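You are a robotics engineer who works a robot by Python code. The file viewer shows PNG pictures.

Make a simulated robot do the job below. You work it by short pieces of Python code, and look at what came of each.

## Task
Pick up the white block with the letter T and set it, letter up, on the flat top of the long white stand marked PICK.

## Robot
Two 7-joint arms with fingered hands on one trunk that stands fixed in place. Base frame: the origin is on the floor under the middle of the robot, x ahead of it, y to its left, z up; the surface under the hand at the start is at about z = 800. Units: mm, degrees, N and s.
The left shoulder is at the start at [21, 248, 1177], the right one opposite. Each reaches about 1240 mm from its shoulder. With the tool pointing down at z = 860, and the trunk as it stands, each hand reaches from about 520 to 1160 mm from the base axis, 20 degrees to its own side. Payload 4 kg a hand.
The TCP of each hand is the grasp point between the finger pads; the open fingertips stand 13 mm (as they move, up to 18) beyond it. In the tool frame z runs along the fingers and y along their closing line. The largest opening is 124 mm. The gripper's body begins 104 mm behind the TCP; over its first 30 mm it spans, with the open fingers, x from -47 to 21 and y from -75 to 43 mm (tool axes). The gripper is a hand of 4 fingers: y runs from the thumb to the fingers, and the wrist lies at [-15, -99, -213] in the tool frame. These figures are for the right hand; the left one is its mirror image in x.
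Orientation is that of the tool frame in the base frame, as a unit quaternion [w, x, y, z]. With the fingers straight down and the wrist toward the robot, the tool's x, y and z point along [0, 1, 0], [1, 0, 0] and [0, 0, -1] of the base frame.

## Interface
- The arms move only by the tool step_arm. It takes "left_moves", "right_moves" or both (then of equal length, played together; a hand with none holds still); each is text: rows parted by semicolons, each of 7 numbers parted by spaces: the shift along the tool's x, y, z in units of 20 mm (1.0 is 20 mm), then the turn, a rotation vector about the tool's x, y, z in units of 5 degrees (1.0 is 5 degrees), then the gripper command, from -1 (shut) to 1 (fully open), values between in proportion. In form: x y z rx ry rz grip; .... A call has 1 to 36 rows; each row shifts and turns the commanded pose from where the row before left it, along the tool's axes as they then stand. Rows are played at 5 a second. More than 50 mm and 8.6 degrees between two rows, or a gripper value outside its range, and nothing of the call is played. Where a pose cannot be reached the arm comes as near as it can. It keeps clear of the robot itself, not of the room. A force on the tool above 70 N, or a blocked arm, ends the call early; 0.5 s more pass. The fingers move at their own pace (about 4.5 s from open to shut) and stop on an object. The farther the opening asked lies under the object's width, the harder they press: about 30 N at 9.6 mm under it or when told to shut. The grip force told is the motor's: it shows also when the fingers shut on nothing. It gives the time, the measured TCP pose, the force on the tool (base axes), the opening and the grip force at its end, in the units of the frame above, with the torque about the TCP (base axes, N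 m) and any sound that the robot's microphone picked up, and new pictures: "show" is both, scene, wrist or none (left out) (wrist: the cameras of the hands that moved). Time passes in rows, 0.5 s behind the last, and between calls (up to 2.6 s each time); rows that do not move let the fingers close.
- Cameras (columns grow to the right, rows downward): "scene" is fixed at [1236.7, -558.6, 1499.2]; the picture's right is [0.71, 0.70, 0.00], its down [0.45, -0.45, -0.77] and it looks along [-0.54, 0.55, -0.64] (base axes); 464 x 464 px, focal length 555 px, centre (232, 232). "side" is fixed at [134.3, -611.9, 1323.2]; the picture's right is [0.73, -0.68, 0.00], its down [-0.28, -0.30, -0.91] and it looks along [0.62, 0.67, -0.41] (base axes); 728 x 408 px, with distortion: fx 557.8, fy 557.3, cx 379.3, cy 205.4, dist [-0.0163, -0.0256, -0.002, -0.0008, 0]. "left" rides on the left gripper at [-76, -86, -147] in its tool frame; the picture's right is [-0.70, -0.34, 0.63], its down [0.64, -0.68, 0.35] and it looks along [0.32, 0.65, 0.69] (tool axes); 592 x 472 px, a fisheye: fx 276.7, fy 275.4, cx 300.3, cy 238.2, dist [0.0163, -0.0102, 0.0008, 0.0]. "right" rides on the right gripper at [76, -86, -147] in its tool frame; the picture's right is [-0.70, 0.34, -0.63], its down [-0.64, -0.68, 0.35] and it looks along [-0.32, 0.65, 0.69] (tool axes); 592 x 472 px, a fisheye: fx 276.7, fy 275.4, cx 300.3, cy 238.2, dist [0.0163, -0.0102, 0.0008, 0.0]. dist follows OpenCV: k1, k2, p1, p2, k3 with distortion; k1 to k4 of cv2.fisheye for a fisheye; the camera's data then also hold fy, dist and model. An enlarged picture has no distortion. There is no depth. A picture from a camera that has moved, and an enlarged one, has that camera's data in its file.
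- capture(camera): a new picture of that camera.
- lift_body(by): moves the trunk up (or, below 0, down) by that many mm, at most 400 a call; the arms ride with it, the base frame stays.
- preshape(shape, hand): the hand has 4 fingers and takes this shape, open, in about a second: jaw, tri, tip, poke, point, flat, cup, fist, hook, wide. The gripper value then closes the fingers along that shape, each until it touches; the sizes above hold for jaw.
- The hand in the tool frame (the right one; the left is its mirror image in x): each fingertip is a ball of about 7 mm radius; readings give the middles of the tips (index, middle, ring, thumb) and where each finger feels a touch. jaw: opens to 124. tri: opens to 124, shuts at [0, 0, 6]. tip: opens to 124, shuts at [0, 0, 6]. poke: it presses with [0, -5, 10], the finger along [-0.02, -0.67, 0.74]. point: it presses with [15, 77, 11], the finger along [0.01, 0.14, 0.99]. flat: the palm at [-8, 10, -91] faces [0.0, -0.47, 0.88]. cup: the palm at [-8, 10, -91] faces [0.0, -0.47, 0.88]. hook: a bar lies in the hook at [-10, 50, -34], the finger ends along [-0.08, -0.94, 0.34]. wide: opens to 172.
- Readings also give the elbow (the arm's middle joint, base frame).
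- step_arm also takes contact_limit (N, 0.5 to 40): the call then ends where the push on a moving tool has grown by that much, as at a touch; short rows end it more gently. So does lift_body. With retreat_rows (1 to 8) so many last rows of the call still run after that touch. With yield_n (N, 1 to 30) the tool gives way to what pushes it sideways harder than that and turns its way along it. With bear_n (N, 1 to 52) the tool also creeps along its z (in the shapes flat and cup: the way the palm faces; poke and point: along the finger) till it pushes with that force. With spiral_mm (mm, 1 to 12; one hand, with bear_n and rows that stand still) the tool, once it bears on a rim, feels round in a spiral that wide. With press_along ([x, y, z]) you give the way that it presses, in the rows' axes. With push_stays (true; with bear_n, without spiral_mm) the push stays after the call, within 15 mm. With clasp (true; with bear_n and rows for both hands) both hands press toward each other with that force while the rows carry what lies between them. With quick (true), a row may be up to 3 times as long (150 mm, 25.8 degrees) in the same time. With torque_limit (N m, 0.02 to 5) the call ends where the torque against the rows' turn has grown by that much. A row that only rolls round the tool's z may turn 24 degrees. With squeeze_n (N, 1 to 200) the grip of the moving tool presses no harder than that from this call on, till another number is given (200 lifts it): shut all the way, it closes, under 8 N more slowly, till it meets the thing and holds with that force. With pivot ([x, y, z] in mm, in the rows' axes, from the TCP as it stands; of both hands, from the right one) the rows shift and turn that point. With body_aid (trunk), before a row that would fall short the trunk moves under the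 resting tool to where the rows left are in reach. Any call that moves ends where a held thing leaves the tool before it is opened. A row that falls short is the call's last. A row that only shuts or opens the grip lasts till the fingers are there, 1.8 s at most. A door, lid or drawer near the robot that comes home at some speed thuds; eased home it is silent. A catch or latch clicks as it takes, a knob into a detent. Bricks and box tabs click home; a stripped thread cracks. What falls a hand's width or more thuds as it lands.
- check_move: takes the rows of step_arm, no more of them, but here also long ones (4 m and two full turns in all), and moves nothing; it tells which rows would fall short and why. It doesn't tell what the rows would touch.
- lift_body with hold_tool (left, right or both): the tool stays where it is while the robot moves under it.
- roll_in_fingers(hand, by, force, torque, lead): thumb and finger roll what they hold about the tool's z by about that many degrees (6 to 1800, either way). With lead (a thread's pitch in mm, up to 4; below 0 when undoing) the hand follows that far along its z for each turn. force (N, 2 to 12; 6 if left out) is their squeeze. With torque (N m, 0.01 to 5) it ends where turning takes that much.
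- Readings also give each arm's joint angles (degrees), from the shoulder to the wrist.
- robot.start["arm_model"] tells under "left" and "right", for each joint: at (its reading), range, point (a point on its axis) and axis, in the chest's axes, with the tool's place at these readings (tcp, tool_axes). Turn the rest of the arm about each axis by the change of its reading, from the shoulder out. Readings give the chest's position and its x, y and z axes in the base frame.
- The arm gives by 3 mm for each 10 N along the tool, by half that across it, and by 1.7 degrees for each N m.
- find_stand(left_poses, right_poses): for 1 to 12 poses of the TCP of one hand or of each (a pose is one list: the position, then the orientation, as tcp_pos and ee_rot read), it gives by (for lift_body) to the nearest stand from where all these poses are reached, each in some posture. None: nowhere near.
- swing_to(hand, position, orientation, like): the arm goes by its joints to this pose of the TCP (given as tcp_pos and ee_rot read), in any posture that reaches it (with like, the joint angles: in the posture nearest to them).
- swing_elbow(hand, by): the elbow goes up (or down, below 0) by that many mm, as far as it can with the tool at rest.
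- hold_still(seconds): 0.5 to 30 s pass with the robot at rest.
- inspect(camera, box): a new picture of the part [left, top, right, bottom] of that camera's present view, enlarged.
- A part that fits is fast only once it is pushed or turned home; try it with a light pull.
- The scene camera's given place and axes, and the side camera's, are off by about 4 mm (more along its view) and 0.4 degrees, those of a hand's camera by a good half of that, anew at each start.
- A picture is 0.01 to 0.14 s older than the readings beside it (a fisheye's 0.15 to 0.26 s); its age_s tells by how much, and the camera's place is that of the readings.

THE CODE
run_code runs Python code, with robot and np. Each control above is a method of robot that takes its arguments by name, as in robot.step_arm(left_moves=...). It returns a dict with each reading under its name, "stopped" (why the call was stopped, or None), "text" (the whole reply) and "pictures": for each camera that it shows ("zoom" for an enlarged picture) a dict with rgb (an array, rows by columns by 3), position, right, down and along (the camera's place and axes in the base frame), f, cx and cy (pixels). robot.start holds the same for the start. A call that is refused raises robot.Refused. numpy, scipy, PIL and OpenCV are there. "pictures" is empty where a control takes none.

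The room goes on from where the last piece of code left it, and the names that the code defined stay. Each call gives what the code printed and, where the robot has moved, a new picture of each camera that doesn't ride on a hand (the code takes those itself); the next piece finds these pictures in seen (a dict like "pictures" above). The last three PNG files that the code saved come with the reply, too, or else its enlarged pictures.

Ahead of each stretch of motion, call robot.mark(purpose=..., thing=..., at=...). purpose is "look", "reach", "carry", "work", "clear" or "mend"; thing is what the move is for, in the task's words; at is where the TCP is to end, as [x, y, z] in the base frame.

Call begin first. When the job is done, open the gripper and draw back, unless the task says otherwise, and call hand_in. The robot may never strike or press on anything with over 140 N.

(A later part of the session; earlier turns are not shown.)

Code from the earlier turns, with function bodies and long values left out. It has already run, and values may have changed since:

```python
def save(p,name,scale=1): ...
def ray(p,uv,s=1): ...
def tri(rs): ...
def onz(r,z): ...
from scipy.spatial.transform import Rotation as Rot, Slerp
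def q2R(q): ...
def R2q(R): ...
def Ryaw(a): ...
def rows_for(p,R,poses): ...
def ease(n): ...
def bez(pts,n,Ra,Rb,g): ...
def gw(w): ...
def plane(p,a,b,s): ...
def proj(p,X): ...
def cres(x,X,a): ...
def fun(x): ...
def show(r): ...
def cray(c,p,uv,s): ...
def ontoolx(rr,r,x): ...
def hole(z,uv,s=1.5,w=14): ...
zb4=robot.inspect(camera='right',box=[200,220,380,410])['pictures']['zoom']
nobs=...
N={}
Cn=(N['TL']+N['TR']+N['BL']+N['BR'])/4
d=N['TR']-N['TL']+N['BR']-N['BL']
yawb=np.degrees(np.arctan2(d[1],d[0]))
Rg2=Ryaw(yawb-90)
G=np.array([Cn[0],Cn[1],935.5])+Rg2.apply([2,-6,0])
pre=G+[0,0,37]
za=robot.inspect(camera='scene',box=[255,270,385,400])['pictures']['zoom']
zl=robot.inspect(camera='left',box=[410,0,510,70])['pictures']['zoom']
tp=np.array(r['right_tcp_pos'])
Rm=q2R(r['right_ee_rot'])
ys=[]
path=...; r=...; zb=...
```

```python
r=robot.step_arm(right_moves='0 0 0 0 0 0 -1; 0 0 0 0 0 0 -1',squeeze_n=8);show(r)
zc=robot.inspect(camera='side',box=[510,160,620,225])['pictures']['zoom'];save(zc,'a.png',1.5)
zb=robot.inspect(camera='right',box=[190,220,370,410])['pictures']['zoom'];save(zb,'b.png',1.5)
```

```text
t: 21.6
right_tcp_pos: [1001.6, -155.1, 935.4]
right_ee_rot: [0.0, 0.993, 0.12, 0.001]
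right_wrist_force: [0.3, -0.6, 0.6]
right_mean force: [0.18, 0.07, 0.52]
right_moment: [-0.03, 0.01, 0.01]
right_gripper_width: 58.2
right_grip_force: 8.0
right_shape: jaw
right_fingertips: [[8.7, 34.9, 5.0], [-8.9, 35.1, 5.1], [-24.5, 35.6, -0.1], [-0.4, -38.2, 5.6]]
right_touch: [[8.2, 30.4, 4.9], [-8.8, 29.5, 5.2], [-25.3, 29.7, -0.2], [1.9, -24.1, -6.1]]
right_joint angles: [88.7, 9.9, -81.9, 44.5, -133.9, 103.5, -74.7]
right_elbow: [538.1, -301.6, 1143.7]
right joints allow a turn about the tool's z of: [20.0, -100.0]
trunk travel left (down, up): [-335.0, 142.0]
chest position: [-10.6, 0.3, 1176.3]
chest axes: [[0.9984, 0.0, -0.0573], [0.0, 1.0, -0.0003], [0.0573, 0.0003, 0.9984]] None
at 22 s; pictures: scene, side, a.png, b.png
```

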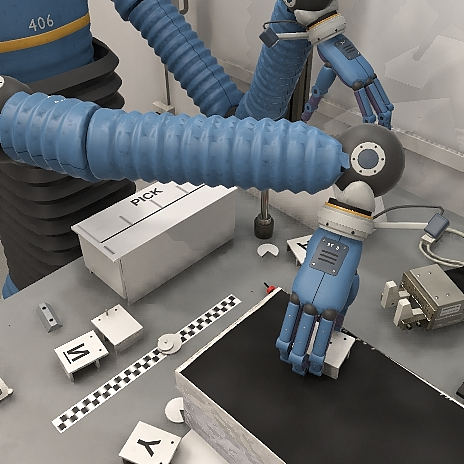

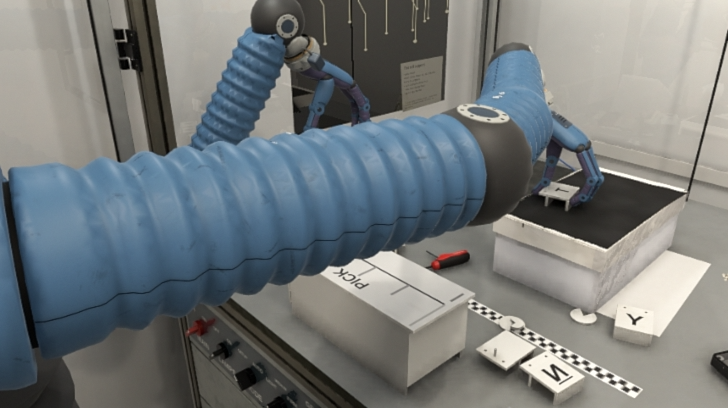

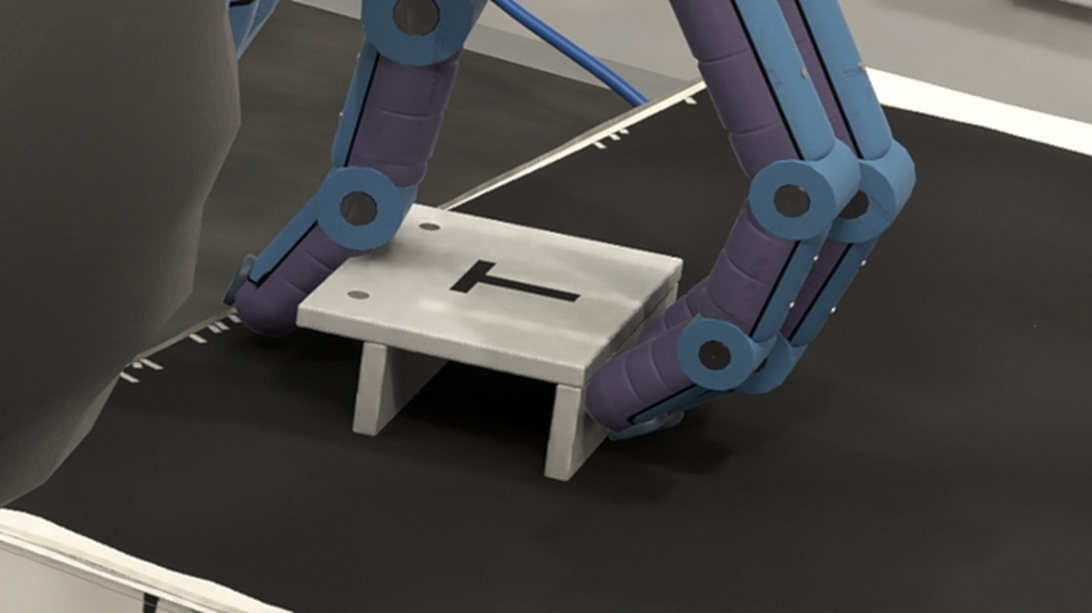

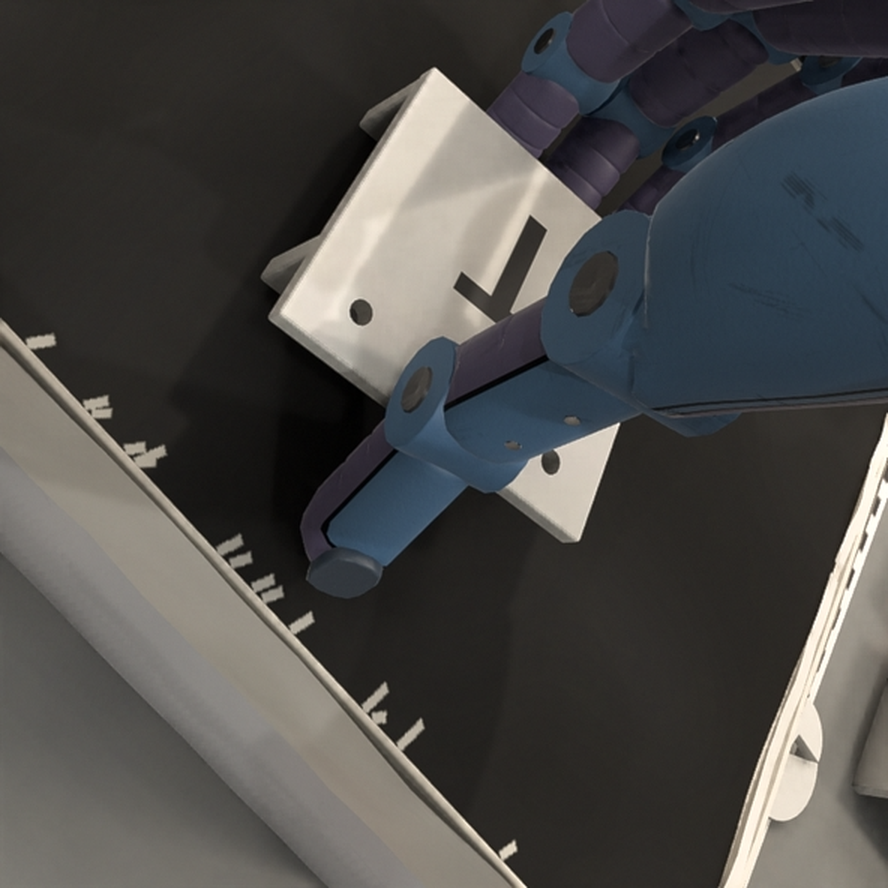

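```python
robot.mark(purpose='carry',thing='white block with the letter T',at=[601.,-100.,929.])
tp=np.array(r['right_tcp_pos']);Rm=q2R(r['right_ee_rot']);grasp_z=tp[2]
e=tp+[-55,2,26]
path=bez([tp,tp+[0,0,22],e],8,Rm,Rm,-1)
r=robot.step_arm(right_moves=rows_for(tp,Rm,path));show(r)
zc=robot.inspect(camera='side',box=[500,155,610,220])['pictures']['zoom'];save(zc,'a.png',1.5)
zb2=robot.inspect(camera='right',box=[190,220,370,410])['pictures']['zoom'];save(zb2,'b.png',1.5)
print(hole(zb,(361,312)),hole(zb2,(361,312)),hole(zb,(551,462),w=9),hole(zb2,(551,462),w=9))
```

```text
t: 23.3
right_tcp_pos: [960.7, -151.7, 959.8]
right_ee_rot: [0.0, 0.993, 0.12, 0.001]
right_wrist_force: [0.2, -0.9, -0.5]
right_moment: [0.01, 0.02, 0.0]
right_gripper_width: 31.9
right_grip_force: 0.1
right_shape: jaw
right_fingertips: [[7.4, 23.5, 5.0], [-9.2, 24.2, 4.4], [-25.2, 27.0, 0.7], [-0.6, -23.0, 7.1]]
right_joint angles: [90.6, 15.3, -84.9, 57.1, -128.6, 108.0, -68.6]
right_elbow: [530.4, -350.7, 1160.7]
right joints allow a turn about the tool's z of: [50.0, -100.0]
trunk travel left (down, up): [-336.0, 141.0]
chest position: [-11.9, -0.2, 1177.7]
chest axes: [[0.9984, 0.0, -0.0559], [0.0, 1.0, -0.0001], [0.0559, 0.0001, 0.9984]]
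stopped in row 6 (right hand): the held thing left the tool; the commanded pose is now the measured one stopped in row 6 (right hand): the held thing left the tool; the commanded pose is now the measured one
(np.float64(240.41), np.float64(207.83), 218) (np.float64(nan), np.float64(nan), 0) (np.float64(366.61), np.float64(307.9), 133) (np.float64(nan), np.float64(nan), 0)
at 24 s; pictures: scene, side, a.png, b.png
```

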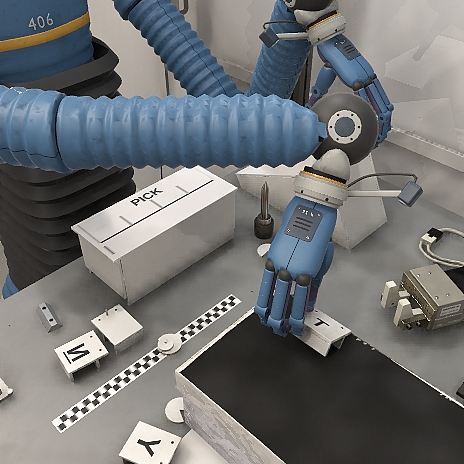

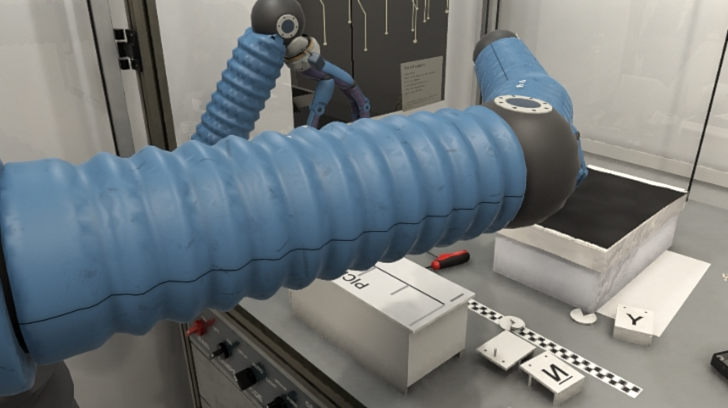

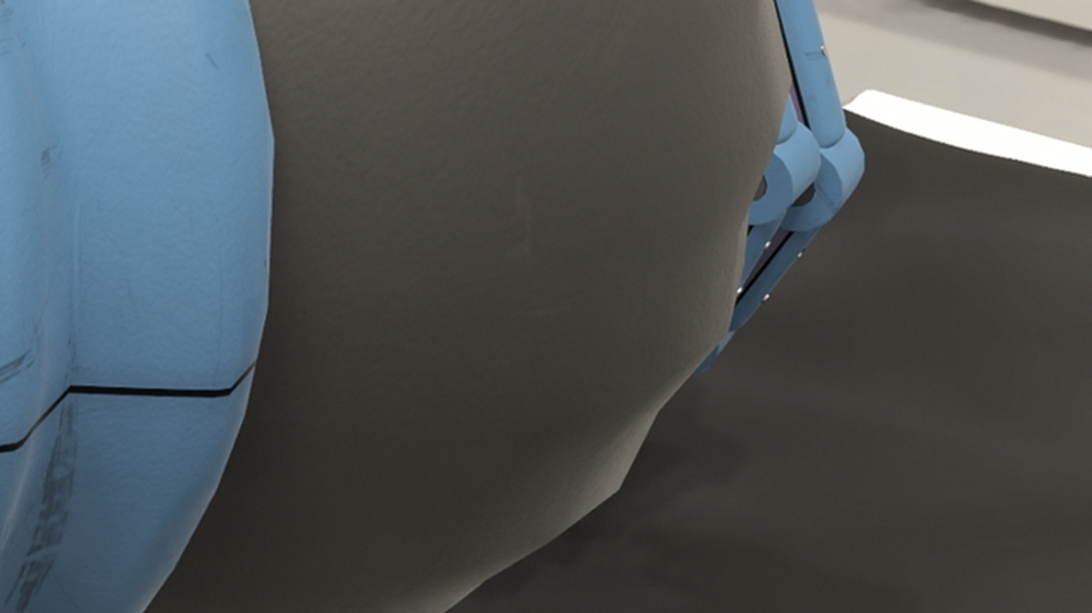

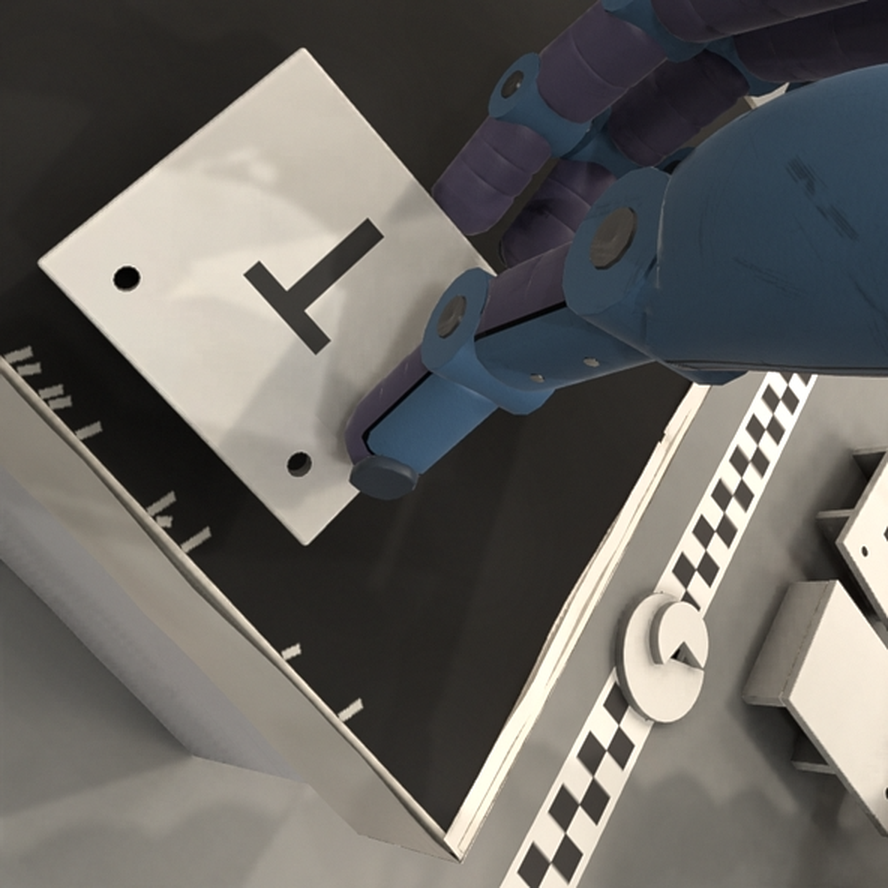

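```python
za=robot.inspect(camera='scene',box=[255,270,375,390])['pictures']['zoom'];save(za,'a.png',2)
zb=robot.inspect(camera='right',box=[170,220,350,410])['pictures']['zoom'];save(zb,'b.png',1.5)
zl=robot.inspect(camera='left',box=[410,0,510,70])['pictures']['zoom'];save(zl,'c.png',1.5)
```

```text
at 24 s; pictures: a.png, b.png, c.png
```

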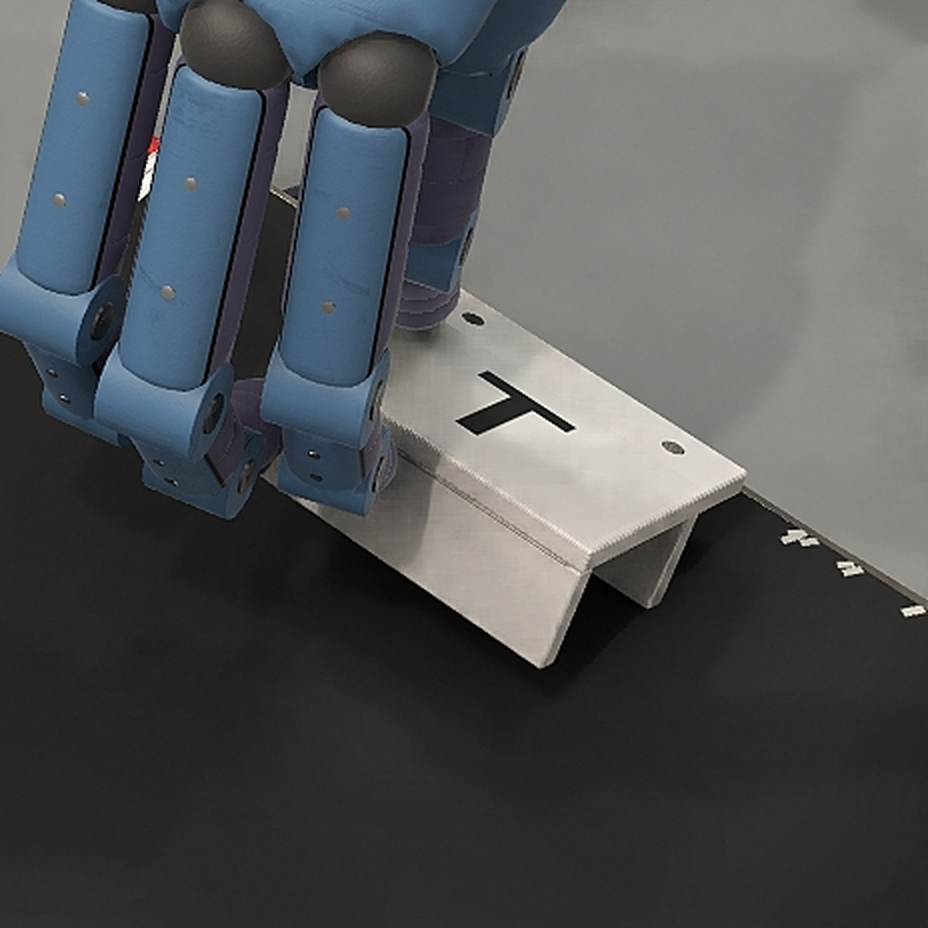

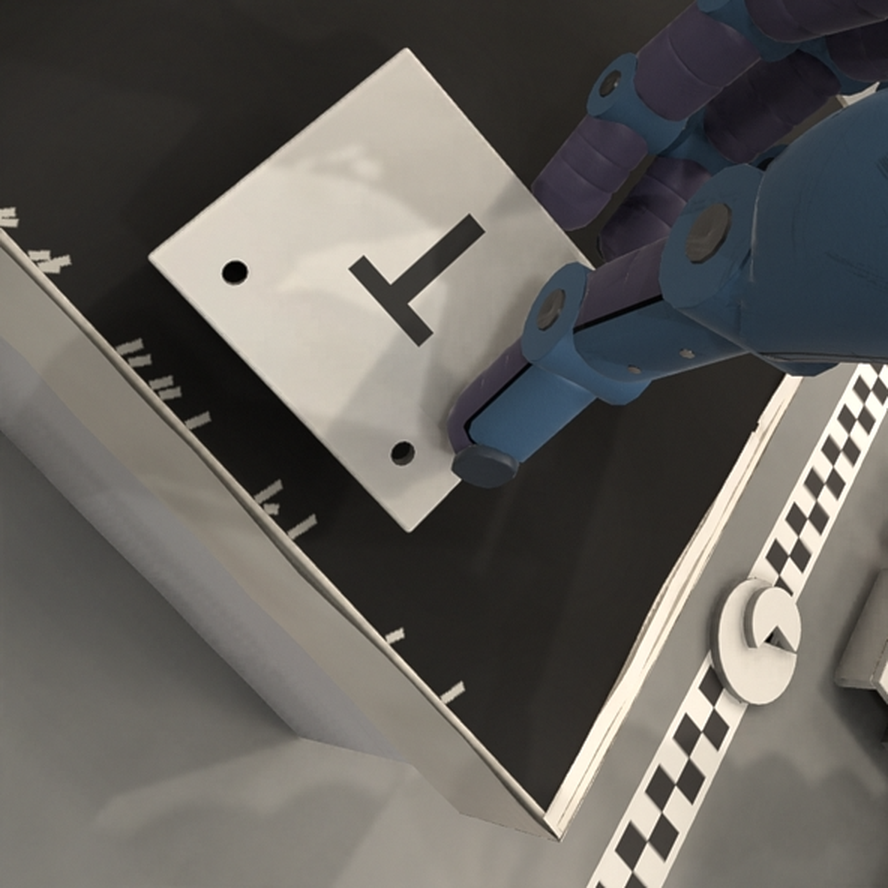

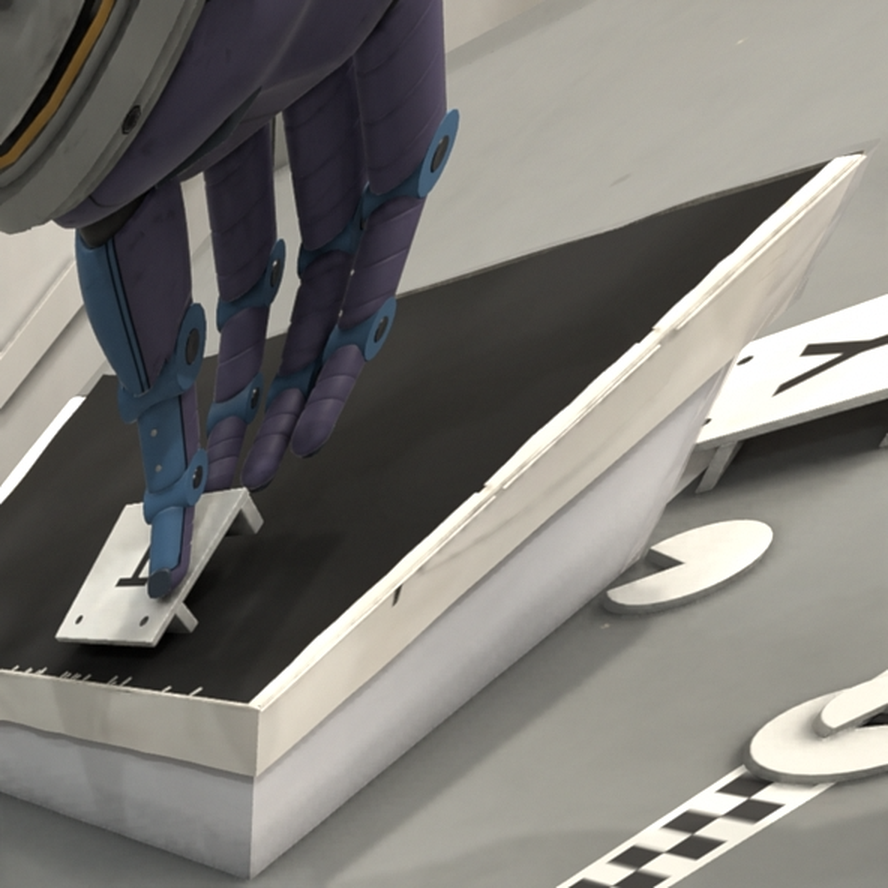

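```python
for k,v in {'TR':[(2,zb,(148,257),1.5),(3,zl,(56,637),1.5),(0,za,(747,471),2)],'BR':[(2,zb,(407,47),1.5),(3,zl,(127,504),1.5),(0,za,(588,554),2)],'TL':[(2,zb,(410,532),1.5),(3,zl,(155,642),1.5)]}.items():
    print(k,tri([cray(*a) for a in v]))
tp=np.array(r['right_tcp_pos'])
robot.mark(purpose='mend',thing='white block with the letter T',at=[float(x) for x in tp])
r=robot.step_arm(right_moves='; '.join('0 0 0 0 0 0 %.3f'%gw(w) for w in (36,46,58,70)));show(r)
za=robot.inspect(camera='scene',box=[255,270,375,390])['pictures']['zoom'];save(za,'a.png',2)
zb=robot.inspect(camera='right',box=[170,220,350,410])['pictures']['zoom'];save(zb,'b.png',1.5)
zl=robot.inspect(camera='left',box=[410,0,510,70])['pictures']['zoom'];save(zl,'c.png',1.5)
```

```text
TR (array([1012.8, -111.5,  935.1]), [0.3, 0.5, 0.4])
BR (array([1014.5, -161.1,  957.6]), [0.7, 0.4, 0.7])
TL (array([ 948. , -114.9,  933.9]), [0.3, 0.3])
t: 25.9
right_tcp_pos: [960.7, -151.9, 959.9]
right_ee_rot: [-0.001, 0.993, 0.12, 0.0]
right_wrist_force: [-1.0, 0.1, 0.1]
right_mean force: [0.06, -0.01, 0.13]
right_moment: [-0.02, 0.0, 0.02]
right_gripper_width: 69.4
right_grip_force: 0.0
right_shape: jaw
right_fingertips: [[8.2, 41.6, 4.9], [-9.3, 41.9, 4.6], [-26.2, 42.1, 0.2], [-0.4, -43.0, 4.8]]
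right_joint angles: [90.6, 15.3, -84.9, 57.0, -128.6, 108.0, -68.6]
right_elbow: [530.4, -350.7, 1160.7]
right joints allow a turn about the tool's z of: [50.0, -100.0]
trunk travel left (down, up): [-336.0, 141.0]
chest position: [-12.0, -0.2, 1177.8]
chest axes: [[0.9984, 0.0, -0.0558], [0.0, 1.0, 0.0], [0.0558, 0.0, 0.9984]] None
at 26 s; pictures: scene, side, a.png, b.png, c.png
```

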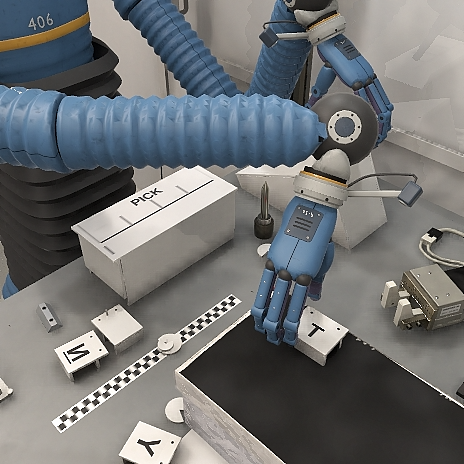

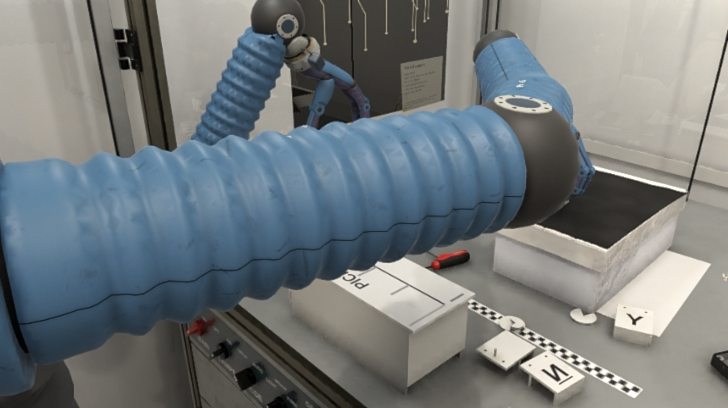

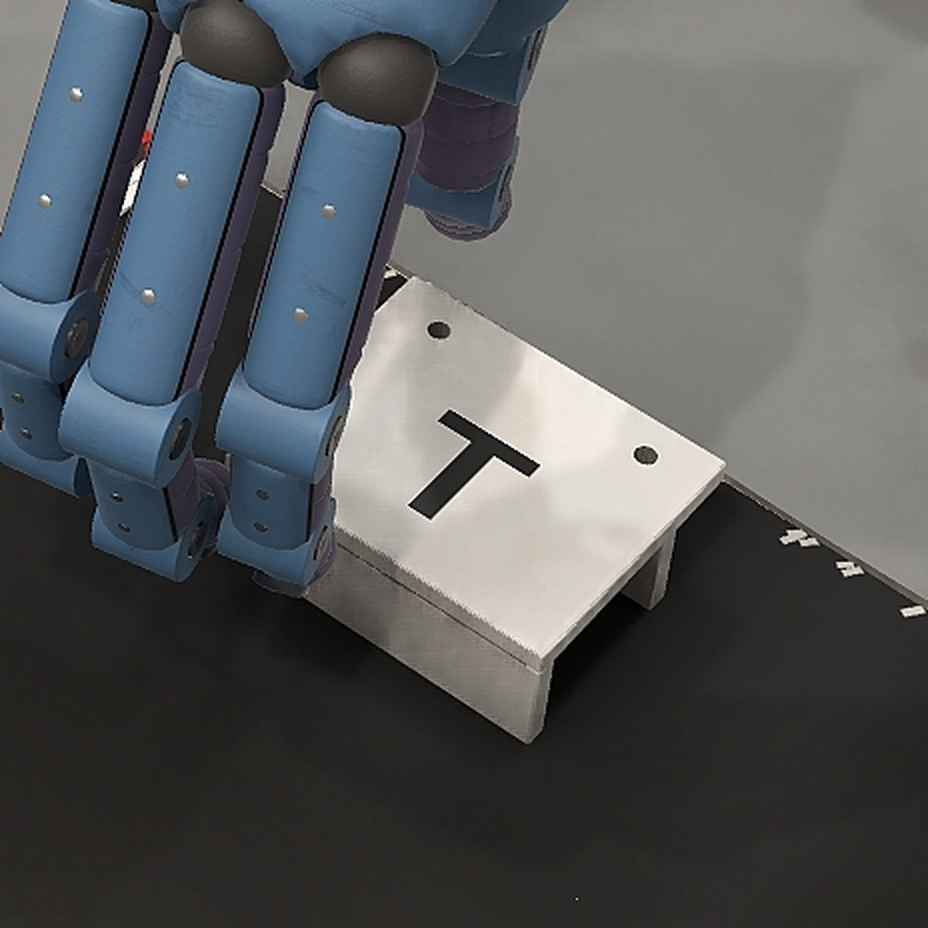

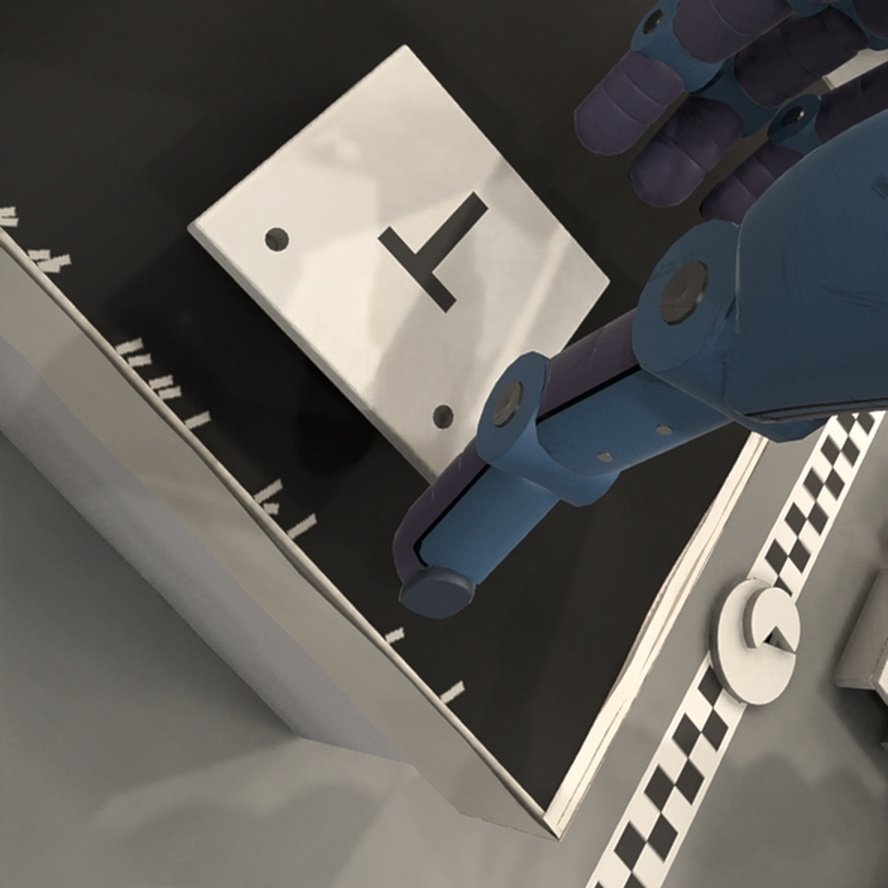

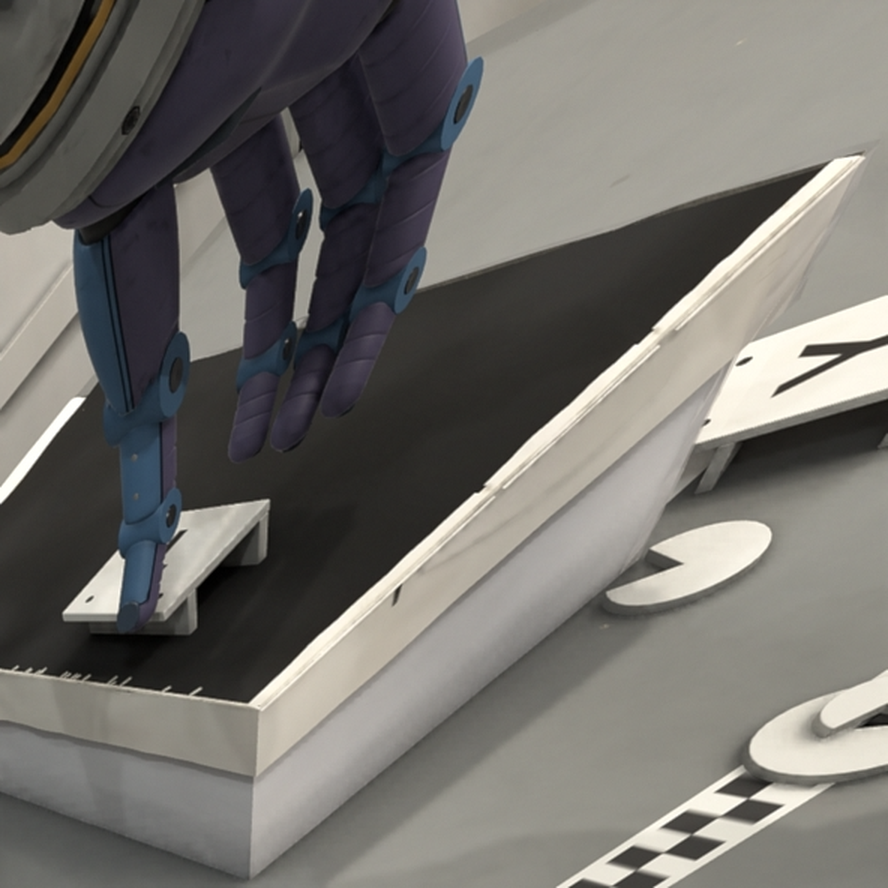

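```python
nobs={'TR':[(2,zb,(191,227),1.5),(3,zl,(63,611),1.5),(0,za,(726,464),2)],
'BR':[(2,zb,(406,44),1.5),(0,za,(541,657),2)],
'BL':[(2,zb,(611,281),1.5),(3,zl,(270,500),1.5)],
'hL':[(2,zb,(444,416),1.5),(0,za,(439,329),2)],'hR':[(2,zb,(277,239),1.5),(0,za,(645,455),2)]}
for k,v in nobs.items():
    N[k],e=tri([cray(*a) for a in v]);print(k,N[k],e)
N['TL']=onz(cray(0,za,(413,276),2),943);print(N['TL'])
g2={'right_tcp_pos':[1001.6,-155.1,935.4],'right_ee_rot':[0,.993,.12,.001]}
g1={'right_tcp_pos':[1052.0,-169.5,967.5],'right_ee_rot':[0,.59,.807,.001]}
zs_=robot.inspect(camera='side',box=[510,160,620,225])['pictures']['zoom']
zh_=robot.inspect(camera='right',box=[190,220,370,410])['pictures']['zoom']
zc_=robot.inspect(camera='scene',box=[290,300,420,430])['pictures']['zoom']
for w in (8,10,12):
    print(w,'g2 IP',ontoolx(cray(1,zs_,(358,207),1.5),g2,-w),ontoolx(cray(2,zh_,(415,388),1.5),r,w),'MP',ontoolx(cray(1,zs_,(415,12),1.5),g2,-w),ontoolx(cray(2,zh_,(593,283),1.5),r,w))
    print(w,'g1 IP',ontoolx(cray(0,zc_,(325,322),2),g1,-w))
print('g2 tip',ontoolx(cray(1,zs_,(270,303),1.5),g2,0),'plate TL',ontoolx(cray(1,zs_,(298,304),1.5),g2,-33),'BL',ontoolx(cray(1,zs_,(585,365),1.5),g2,-33))
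print('hinge rim',ontoolx(cray(1,zs_,(400,207),1.5),g2,-10),'ring DIP',ontoolx(cray(1,zs_,(714,354),1.5),g2,-34),'ring tip',ontoolx(cray(1,zs_,(615,398),1.5),g2,-25))
import os;print(os.listdir('.')[-5:])
save(robot.capture(camera='right')['pictures']['right'],'a.png',1.5)
```

```text
TR [1012.6 -117.8  942.6] [0.9, 0.7, 0.4]
BR [1015.6 -172.2  943. ] [0.5, 0.5]
BL [ 951.7 -175.2  942.3] [0.8, 0.8]
hL [ 960.  -128.8  943.2] [0.1, 0.1]
hR [1002.2 -126.4  943. ] [0.4, 0.4]
[ 948.8 -122.1  943. ]
8 g2 IP [ -8.  -22.6 -20.1] [  8.  -21.4  -9.3] MP [ -8.  -16.7 -60.6] [  8.  -10.8 -45.6]
8 g1 IP [ -8.  -22.3 -20.7]
10 g2 IP [-10.  -22.  -20.9] [ 10.  -23.4 -13.5] MP [-10.  -16.2 -61.3] [ 10.  -13.1 -48.7]
10 g1 IP [-10.  -22.  -23.1]
12 g2 IP [-12.  -21.5 -21.6] [ 12.  -25.3 -17.6] MP [-12.  -15.7 -62. ] [ 12.  -15.4 -51.8]
12 g1 IP [-12.  -21.6 -25.5]
g2 tip [  0.  -39.4   6.4] plate TL [-33.  -24.5  -8.3] BL [-33.   29.1  -8.5]
hinge rim [-10.  -14.2 -22.6] ring DIP [-34.   51.4 -16.3] ring tip [-25.   33.5   0. ]
['c.png', '.shown', 'printed.txt', 'pics', 'b.png']
at 26 s; pictures: a.png
```

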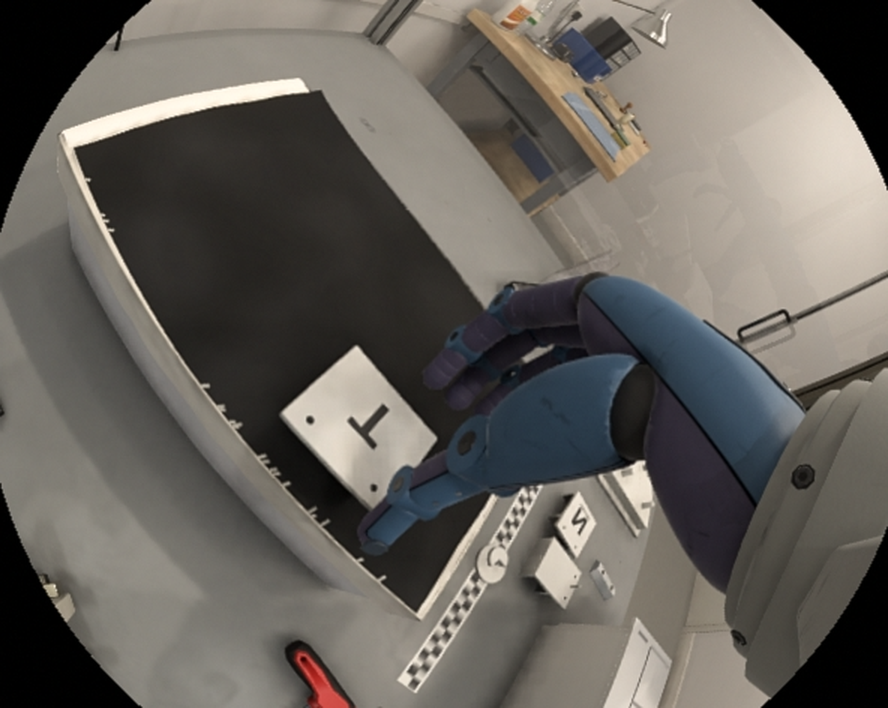

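```python
Cn=(N['TL']+N['TR']+N['BL']+N['BR'])/4
d=N['TR']-N['TL']+N['BR']-N['BL'];yawb=np.degrees(np.arctan2(d[1],d[0]));print(Cn,yawb)
for uv in [(10,240),(230,480),(400,665),(555,838)]: print('box edge',onz(cray(2,zb,uv,1.5),920.3))
for uv in [(730,479),(925,600)]: print('box edge',onz(cray(0,za,uv,2),920.3))
for uv in [(2,672),(258,708)]: print('box edge',onz(cray(3,zl,uv,1.5),920.3))
robot.mark(purpose='mend',thing='white block with the letter T',at=[float(Cn[0]),float(Cn[1]+10),932.])
r=robot.preshape(shape='tri',hand='right');show(r)
tp=np.array(r['right_tcp_pos']);Rm=q2R(r['right_ee_rot'])
Rb=Ryaw(yawb-90)
Rg3=Rb*Rot.from_euler('x',-4,degrees=True)
print('tool y',Rg3.apply([0,100,0]))
pre=np.array([Cn[0],Cn[1],962])+Rb.apply([0,-8,0])
path=bez([tp,(tp+pre)/2+[0,0,8],pre],6,Rm,Rg3,gw(83))
r=robot.step_arm(right_moves=rows_for(tp,Rm,path));show(r);print(pre)
zc=robot.inspect(camera='side',box=[500,150,620,220])['pictures']['zoom'];save(zc,'a.png',1.5)
zb=robot.inspect(camera='right',box=[190,220,370,410])['pictures']['zoom'];save(zb,'b.png',1.5)
zl=robot.inspect(camera='left',box=[410,0,510,70])['pictures']['zoom'];save(zl,'c.png',1.5)
```

```text
[ 982.2 -146.8  942.7] 3.2704178774001953
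box edge [1028.7 -102.2  920.3]
box edge [ 974.5 -103.   920.3]
box edge [ 928.8 -103.7  920.3]
box edge [ 883.4 -103.9  920.3]
box edge [1005.9 -102.8  920.3]
box edge [1044.6 -101.3  920.3]
box edge [1051.9 -100.3  920.3]
box edge [ 882.6 -103.   920.3]
t: 26.8
right_tcp_pos: [960.7, -151.8, 960.0]
right_ee_rot: [0.0, 0.993, 0.12, 0.001]
right_wrist_force: [0.2, -0.5, 0.6]
right_moment: [0.01, -0.03, -0.01]
right_gripper_width: 122.1
right_grip_force: 0.2
right_shape: tri
right_fingertips: [[9.0, 68.5, 4.7], [-9.5, 69.0, 4.7], [-24.1, -9.6, -64.9], [0.2, -68.3, 2.6]]
right_joint angles: [90.6, 15.3, -84.9, 57.0, -128.6, 108.0, -68.6]
right_elbow: [532.8, -347.0, 1161.4]
trunk travel left (down, up): [-336.0, 141.0]
chest position: [-12.0, -0.2, 1177.8]
chest axes: [[0.9984, 0.0, -0.0558], [0.0, 1.0, -0.0001], [0.0558, 0.0001, 0.9984]] None
tool y [  5.7 -99.6   7. ]
t: 28.5
right_tcp_pos: [981.9, -138.0, 961.5]
right_ee_rot: [0.035, 0.999, 0.029, 0.0]
right_wrist_force: [0.3, 0.0, -1.2]
right_moment: [0.03, -0.01, 0.01]
right_gripper_width: 83.8
right_grip_force: 0.0
right_shape: tri
right_fingertips: [[9.4, 45.5, 5.5], [-8.2, 47.0, 5.2], [-24.2, -10.4, -67.6], [0.2, -48.2, 4.6]]
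right_joint angles: [92.9, 7.0, -90.3, 42.5, -126.1, 110.1, -64.3]
right_elbow: [540.3, -273.9, 1178.7]
right joints allow a turn about the tool's z of: [20.0, -110.0]
trunk travel left (down, up): [-336.0, 141.0]
chest position: [-11.5, 0.6, 1176.4]
chest axes: [[0.9984, 0.0, -0.0568], [0.0, 1.0, -0.0005], [0.0568, 0.0005, 0.9984]] None
[ 981.7 -138.8  962. ]
at 29 s; pictures: scene, side, a.png, b.png, c.png
```

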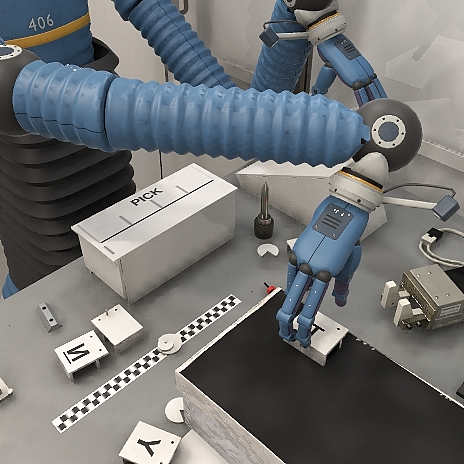

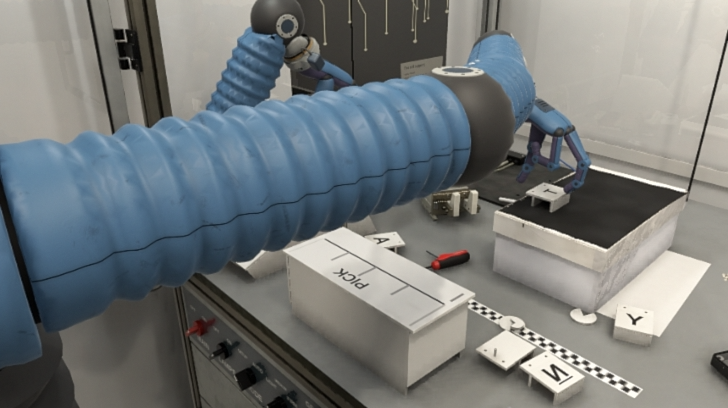

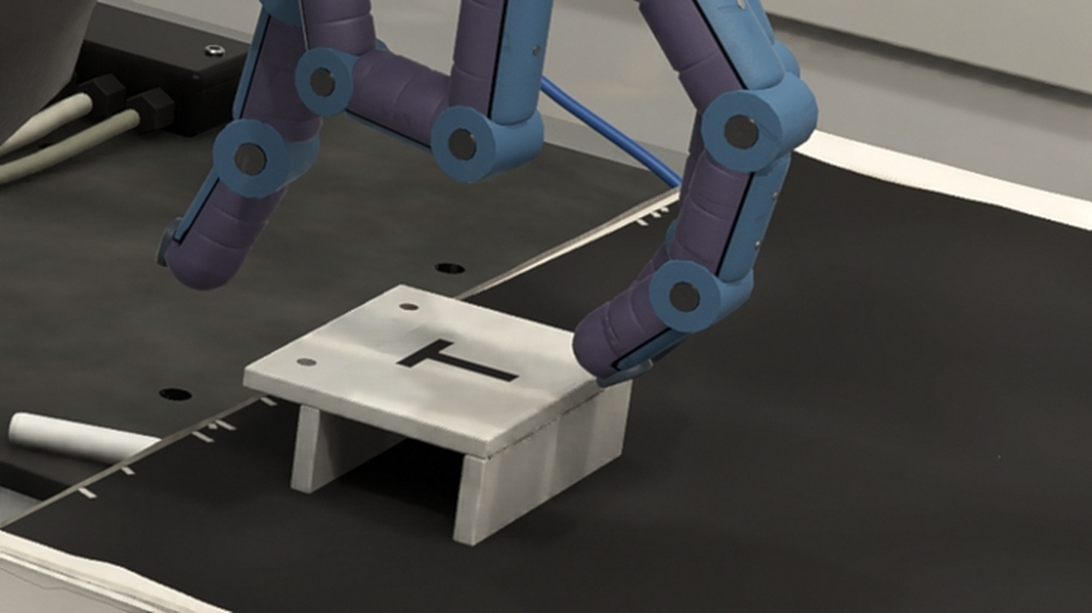

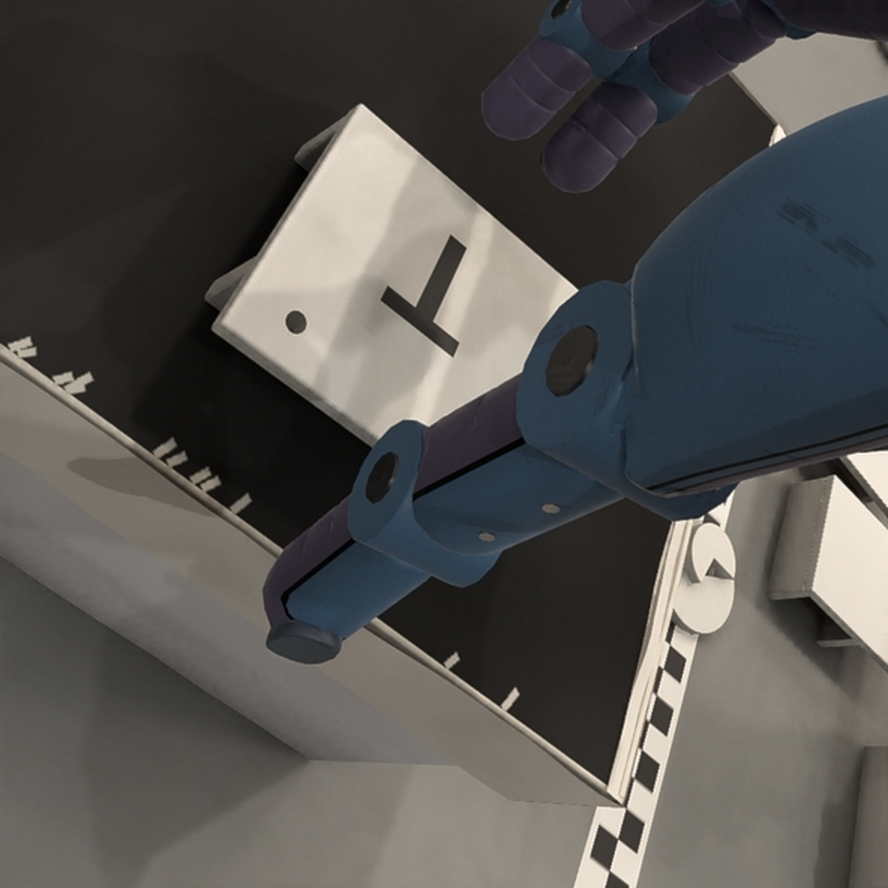

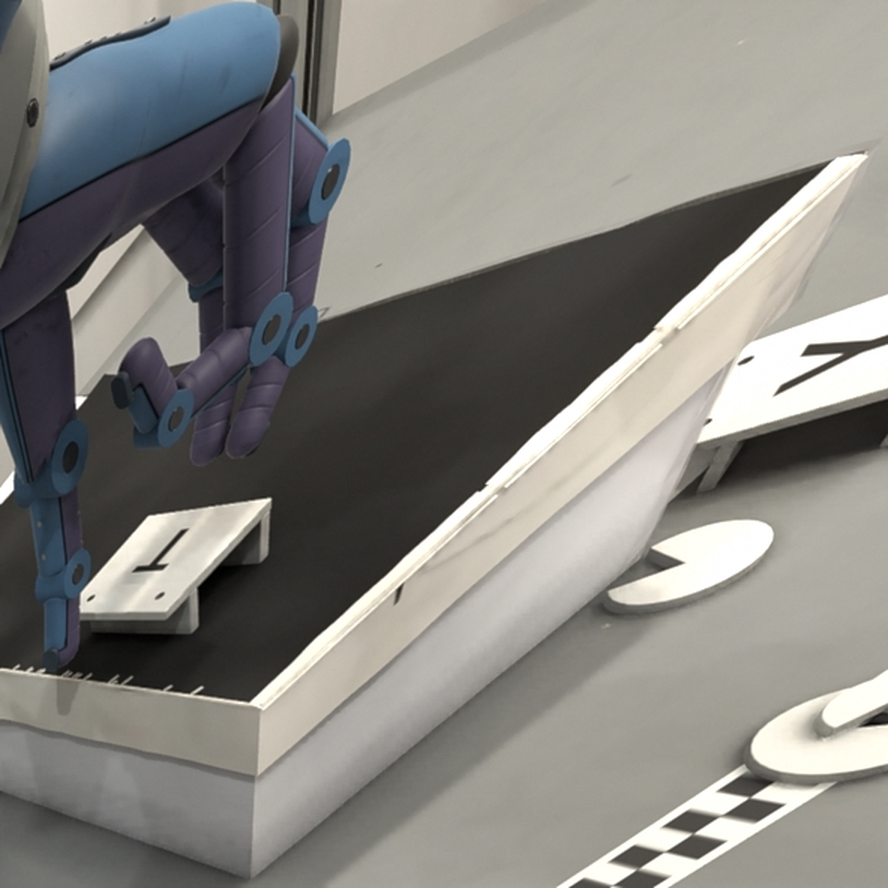

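```python
zc=robot.inspect(camera='side',box=[500,150,620,220])['pictures']['zoom'];save(zc,'a.png',1.5)
zb=robot.inspect(camera='right',box=[190,220,370,410])['pictures']['zoom'];save(zb,'b.png',1.5)
tp=np.array(r['right_tcp_pos']);Rm=q2R(r['right_ee_rot'])
print(tp+Rm.apply(np.array(r['right_fingertips'])))
X,e=tri([cray(1,zc,(251,159),1.5),cray(3,zl,(78,574),1.5)]);print('IP',Rm.inv().apply(X-tp),e)
X,e=tri([cray(1,zc,(201,256),1.5),cray(3,zl,(62,652),1.5)]);print('tip',Rm.inv().apply(X-tp),e)
print(ontoolx(cray(1,zc,(251,159),1.5),r,-10),ontoolx(cray(1,zc,(201,256),1.5),r,0),ontoolx(cray(2,zb,(382,476),1.5),r,11))
print('ring PIP',ontoolx(cray(1,zc,(461,144),1.5),r,-38))
print('inner leg',onz(cray(1,zc,(290,488),1.5),920),onz(cray(1,zc,(473,545),1.5),920),onz(cray(1,zc,(244,367),1.5),943))
```

```text
[[ 993.9 -183.2  959.2]
 [ 976.4 -185.6  959.6]
 [ 957.  -124.3 1028.3]
 [ 979.3  -90.3  953.5]]
IP [ -5.6 -35.  -17.2] [0.4, 0.4]
tip [ -0.7 -48.5   8.4] [0.9, 0.9]
[-10.  -32.3 -19.2] [  0.  -48.4   7.7] [ 11.  -38.5 -18.3]
ring PIP [-38.   27.6 -40.3]
inner leg [ 950.3 -134.6  920. ] [ 952.9 -175.   920. ] [ 949.3 -121.5  943. ]
at 29 s; pictures: a.png, b.png
```

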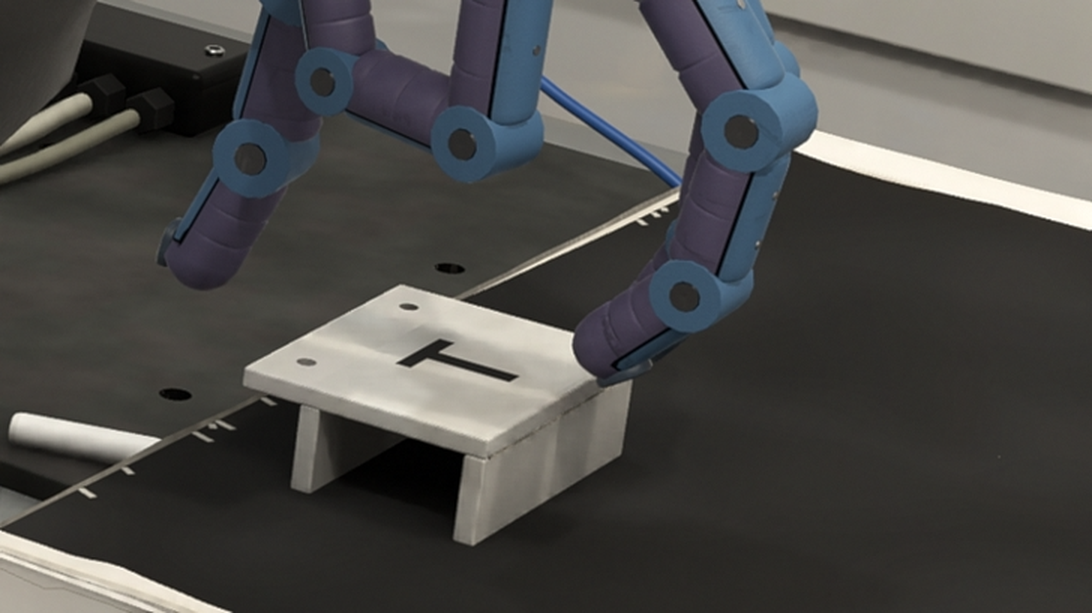

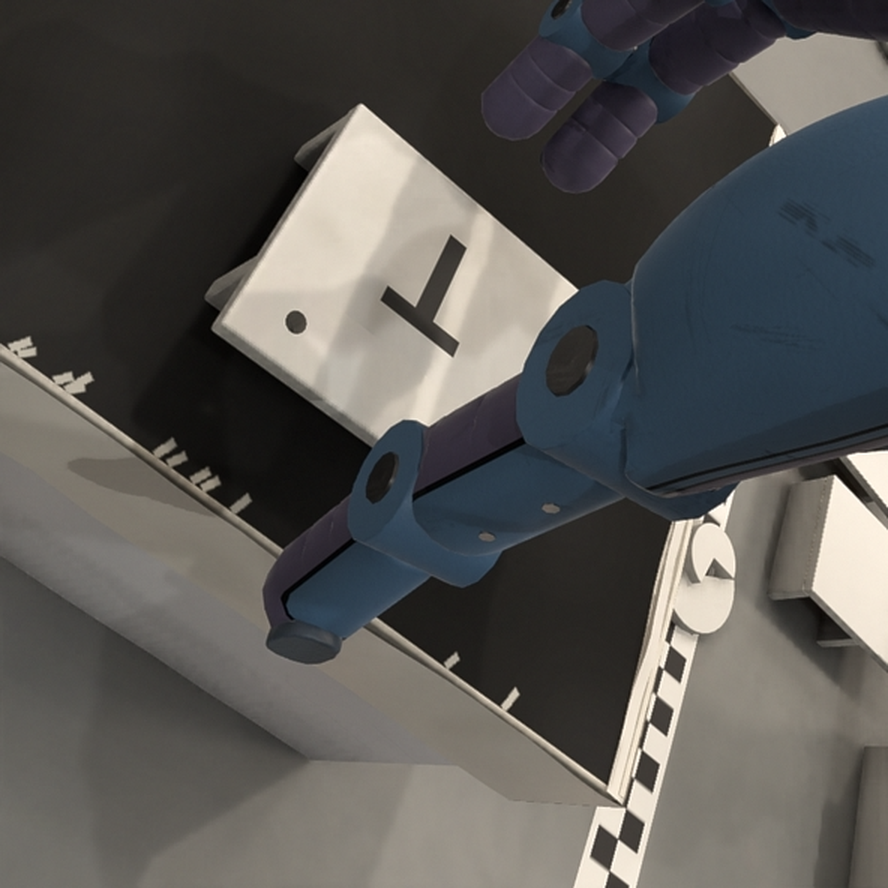

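```python
G=np.array([981.3,-131.0,931.8])
robot.mark(purpose='mend',thing='white block with the letter T',at=[float(x) for x in G])
mid=np.array([981.9,-138.3,937])
path=[(tp+(mid-tp)*s,Rg3,gw(83)) for s in np.linspace(0,1,6)[1:]]+[(np.array([981.8,-137.5,933.2]),Rg3,gw(83)),(np.array([981.6,-134.8,931.9]),Rg3,gw(83)),(G,Rg3,gw(83))]
r=robot.step_arm(right_moves=rows_for(tp,Rm,path),contact_limit=4);show(r);print(G)
tp=np.array(r['right_tcp_pos']);Rm=q2R(r['right_ee_rot'])
if r['stopped'] is None and abs(tp[1]-G[1])<1.3 and abs(tp[2]-G[2])<1.3:
    r=robot.step_arm(right_moves='0 0 0 0 0 0 -1; 0 0 0 0 0 0 -1',squeeze_n=7);show(r)
zc=robot.inspect(camera='side',box=[490,165,600,230])['pictures']['zoom'];save(zc,'a.png',1.5)
zb=robot.inspect(camera='right',box=[190,220,370,410])['pictures']['zoom'];save(zb,'b.png',1.5)
zl=robot.inspect(camera='left',box=[410,0,490,70])['pictures']['zoom'];save(zl,'c.png',1.5)
```

```text
t: 30.5
right_tcp_pos: [981.4, -129.8, 932.1]
right_ee_rot: [0.036, 0.999, 0.03, 0.0]
right_wrist_force: [0.4, -0.1, 0.7]
right_moment: [-0.03, 0.02, 0.0]
right_gripper_width: 81.4
right_grip_force: 0.0
right_shape: tri
right_fingertips: [[9.0, 48.0, 4.8], [-8.3, 47.7, 4.4], [-24.2, -10.4, -67.6], [0.6, -48.9, 4.2]]
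right_joint angles: [91.3, 6.2, -91.0, 41.8, -126.3, 108.8, -63.2]
right_elbow: [540.0, -267.1, 1162.5]
right joints allow a turn about the tool's z of: [20.0, -110.0]
trunk travel left (down, up): [-336.0, 141.0]
chest position: [-11.4, 0.9, 1176.4]
chest axes: [[0.9984, -0.0001, -0.0569], [0.0001, 1.0, -0.0007], [0.0569, 0.0006, 0.9984]] None
[ 981.3 -131.   931.8]
t: 32.2
right_tcp_pos: [981.5, -130.4, 931.2]
right_ee_rot: [0.035, 0.999, 0.03, 0.0]
right_wrist_force: [0.0, -0.7, 0.4]
right_mean force: [-0.09, -0.18, 0.32]
right_moment: [0.02, -0.04, -0.01]
right_gripper_width: 62.9
right_grip_force: 7.1
right_shape: tri
right_fingertips: [[8.4, 38.7, 5.2], [-9.2, 39.4, 4.4], [-23.8, -9.1, -74.6], [0.7, -37.9, 7.8]]
right_touch: [[8.0, 34.3, 3.5], [-8.8, 33.1, 5.2], -, [3.6, -18.3, -11.9]]
right_joint angles: [91.3, 6.2, -90.9, 41.8, -126.2, 108.8, -63.2]
right_elbow: [540.0, -267.1, 1162.5]
right joints allow a turn about the tool's z of: [20.0, -110.0]
trunk travel left (down, up): [-336.0, 141.0]
chest position: [-11.5, 0.7, 1176.4]
chest axes: [[0.9984, 0.0, -0.0568], [0.0, 1.0, -0.0005], [0.0568, 0.0005, 0.9984]] None
at 32 s; pictures: scene, side, a.png, b.png, c.png
```

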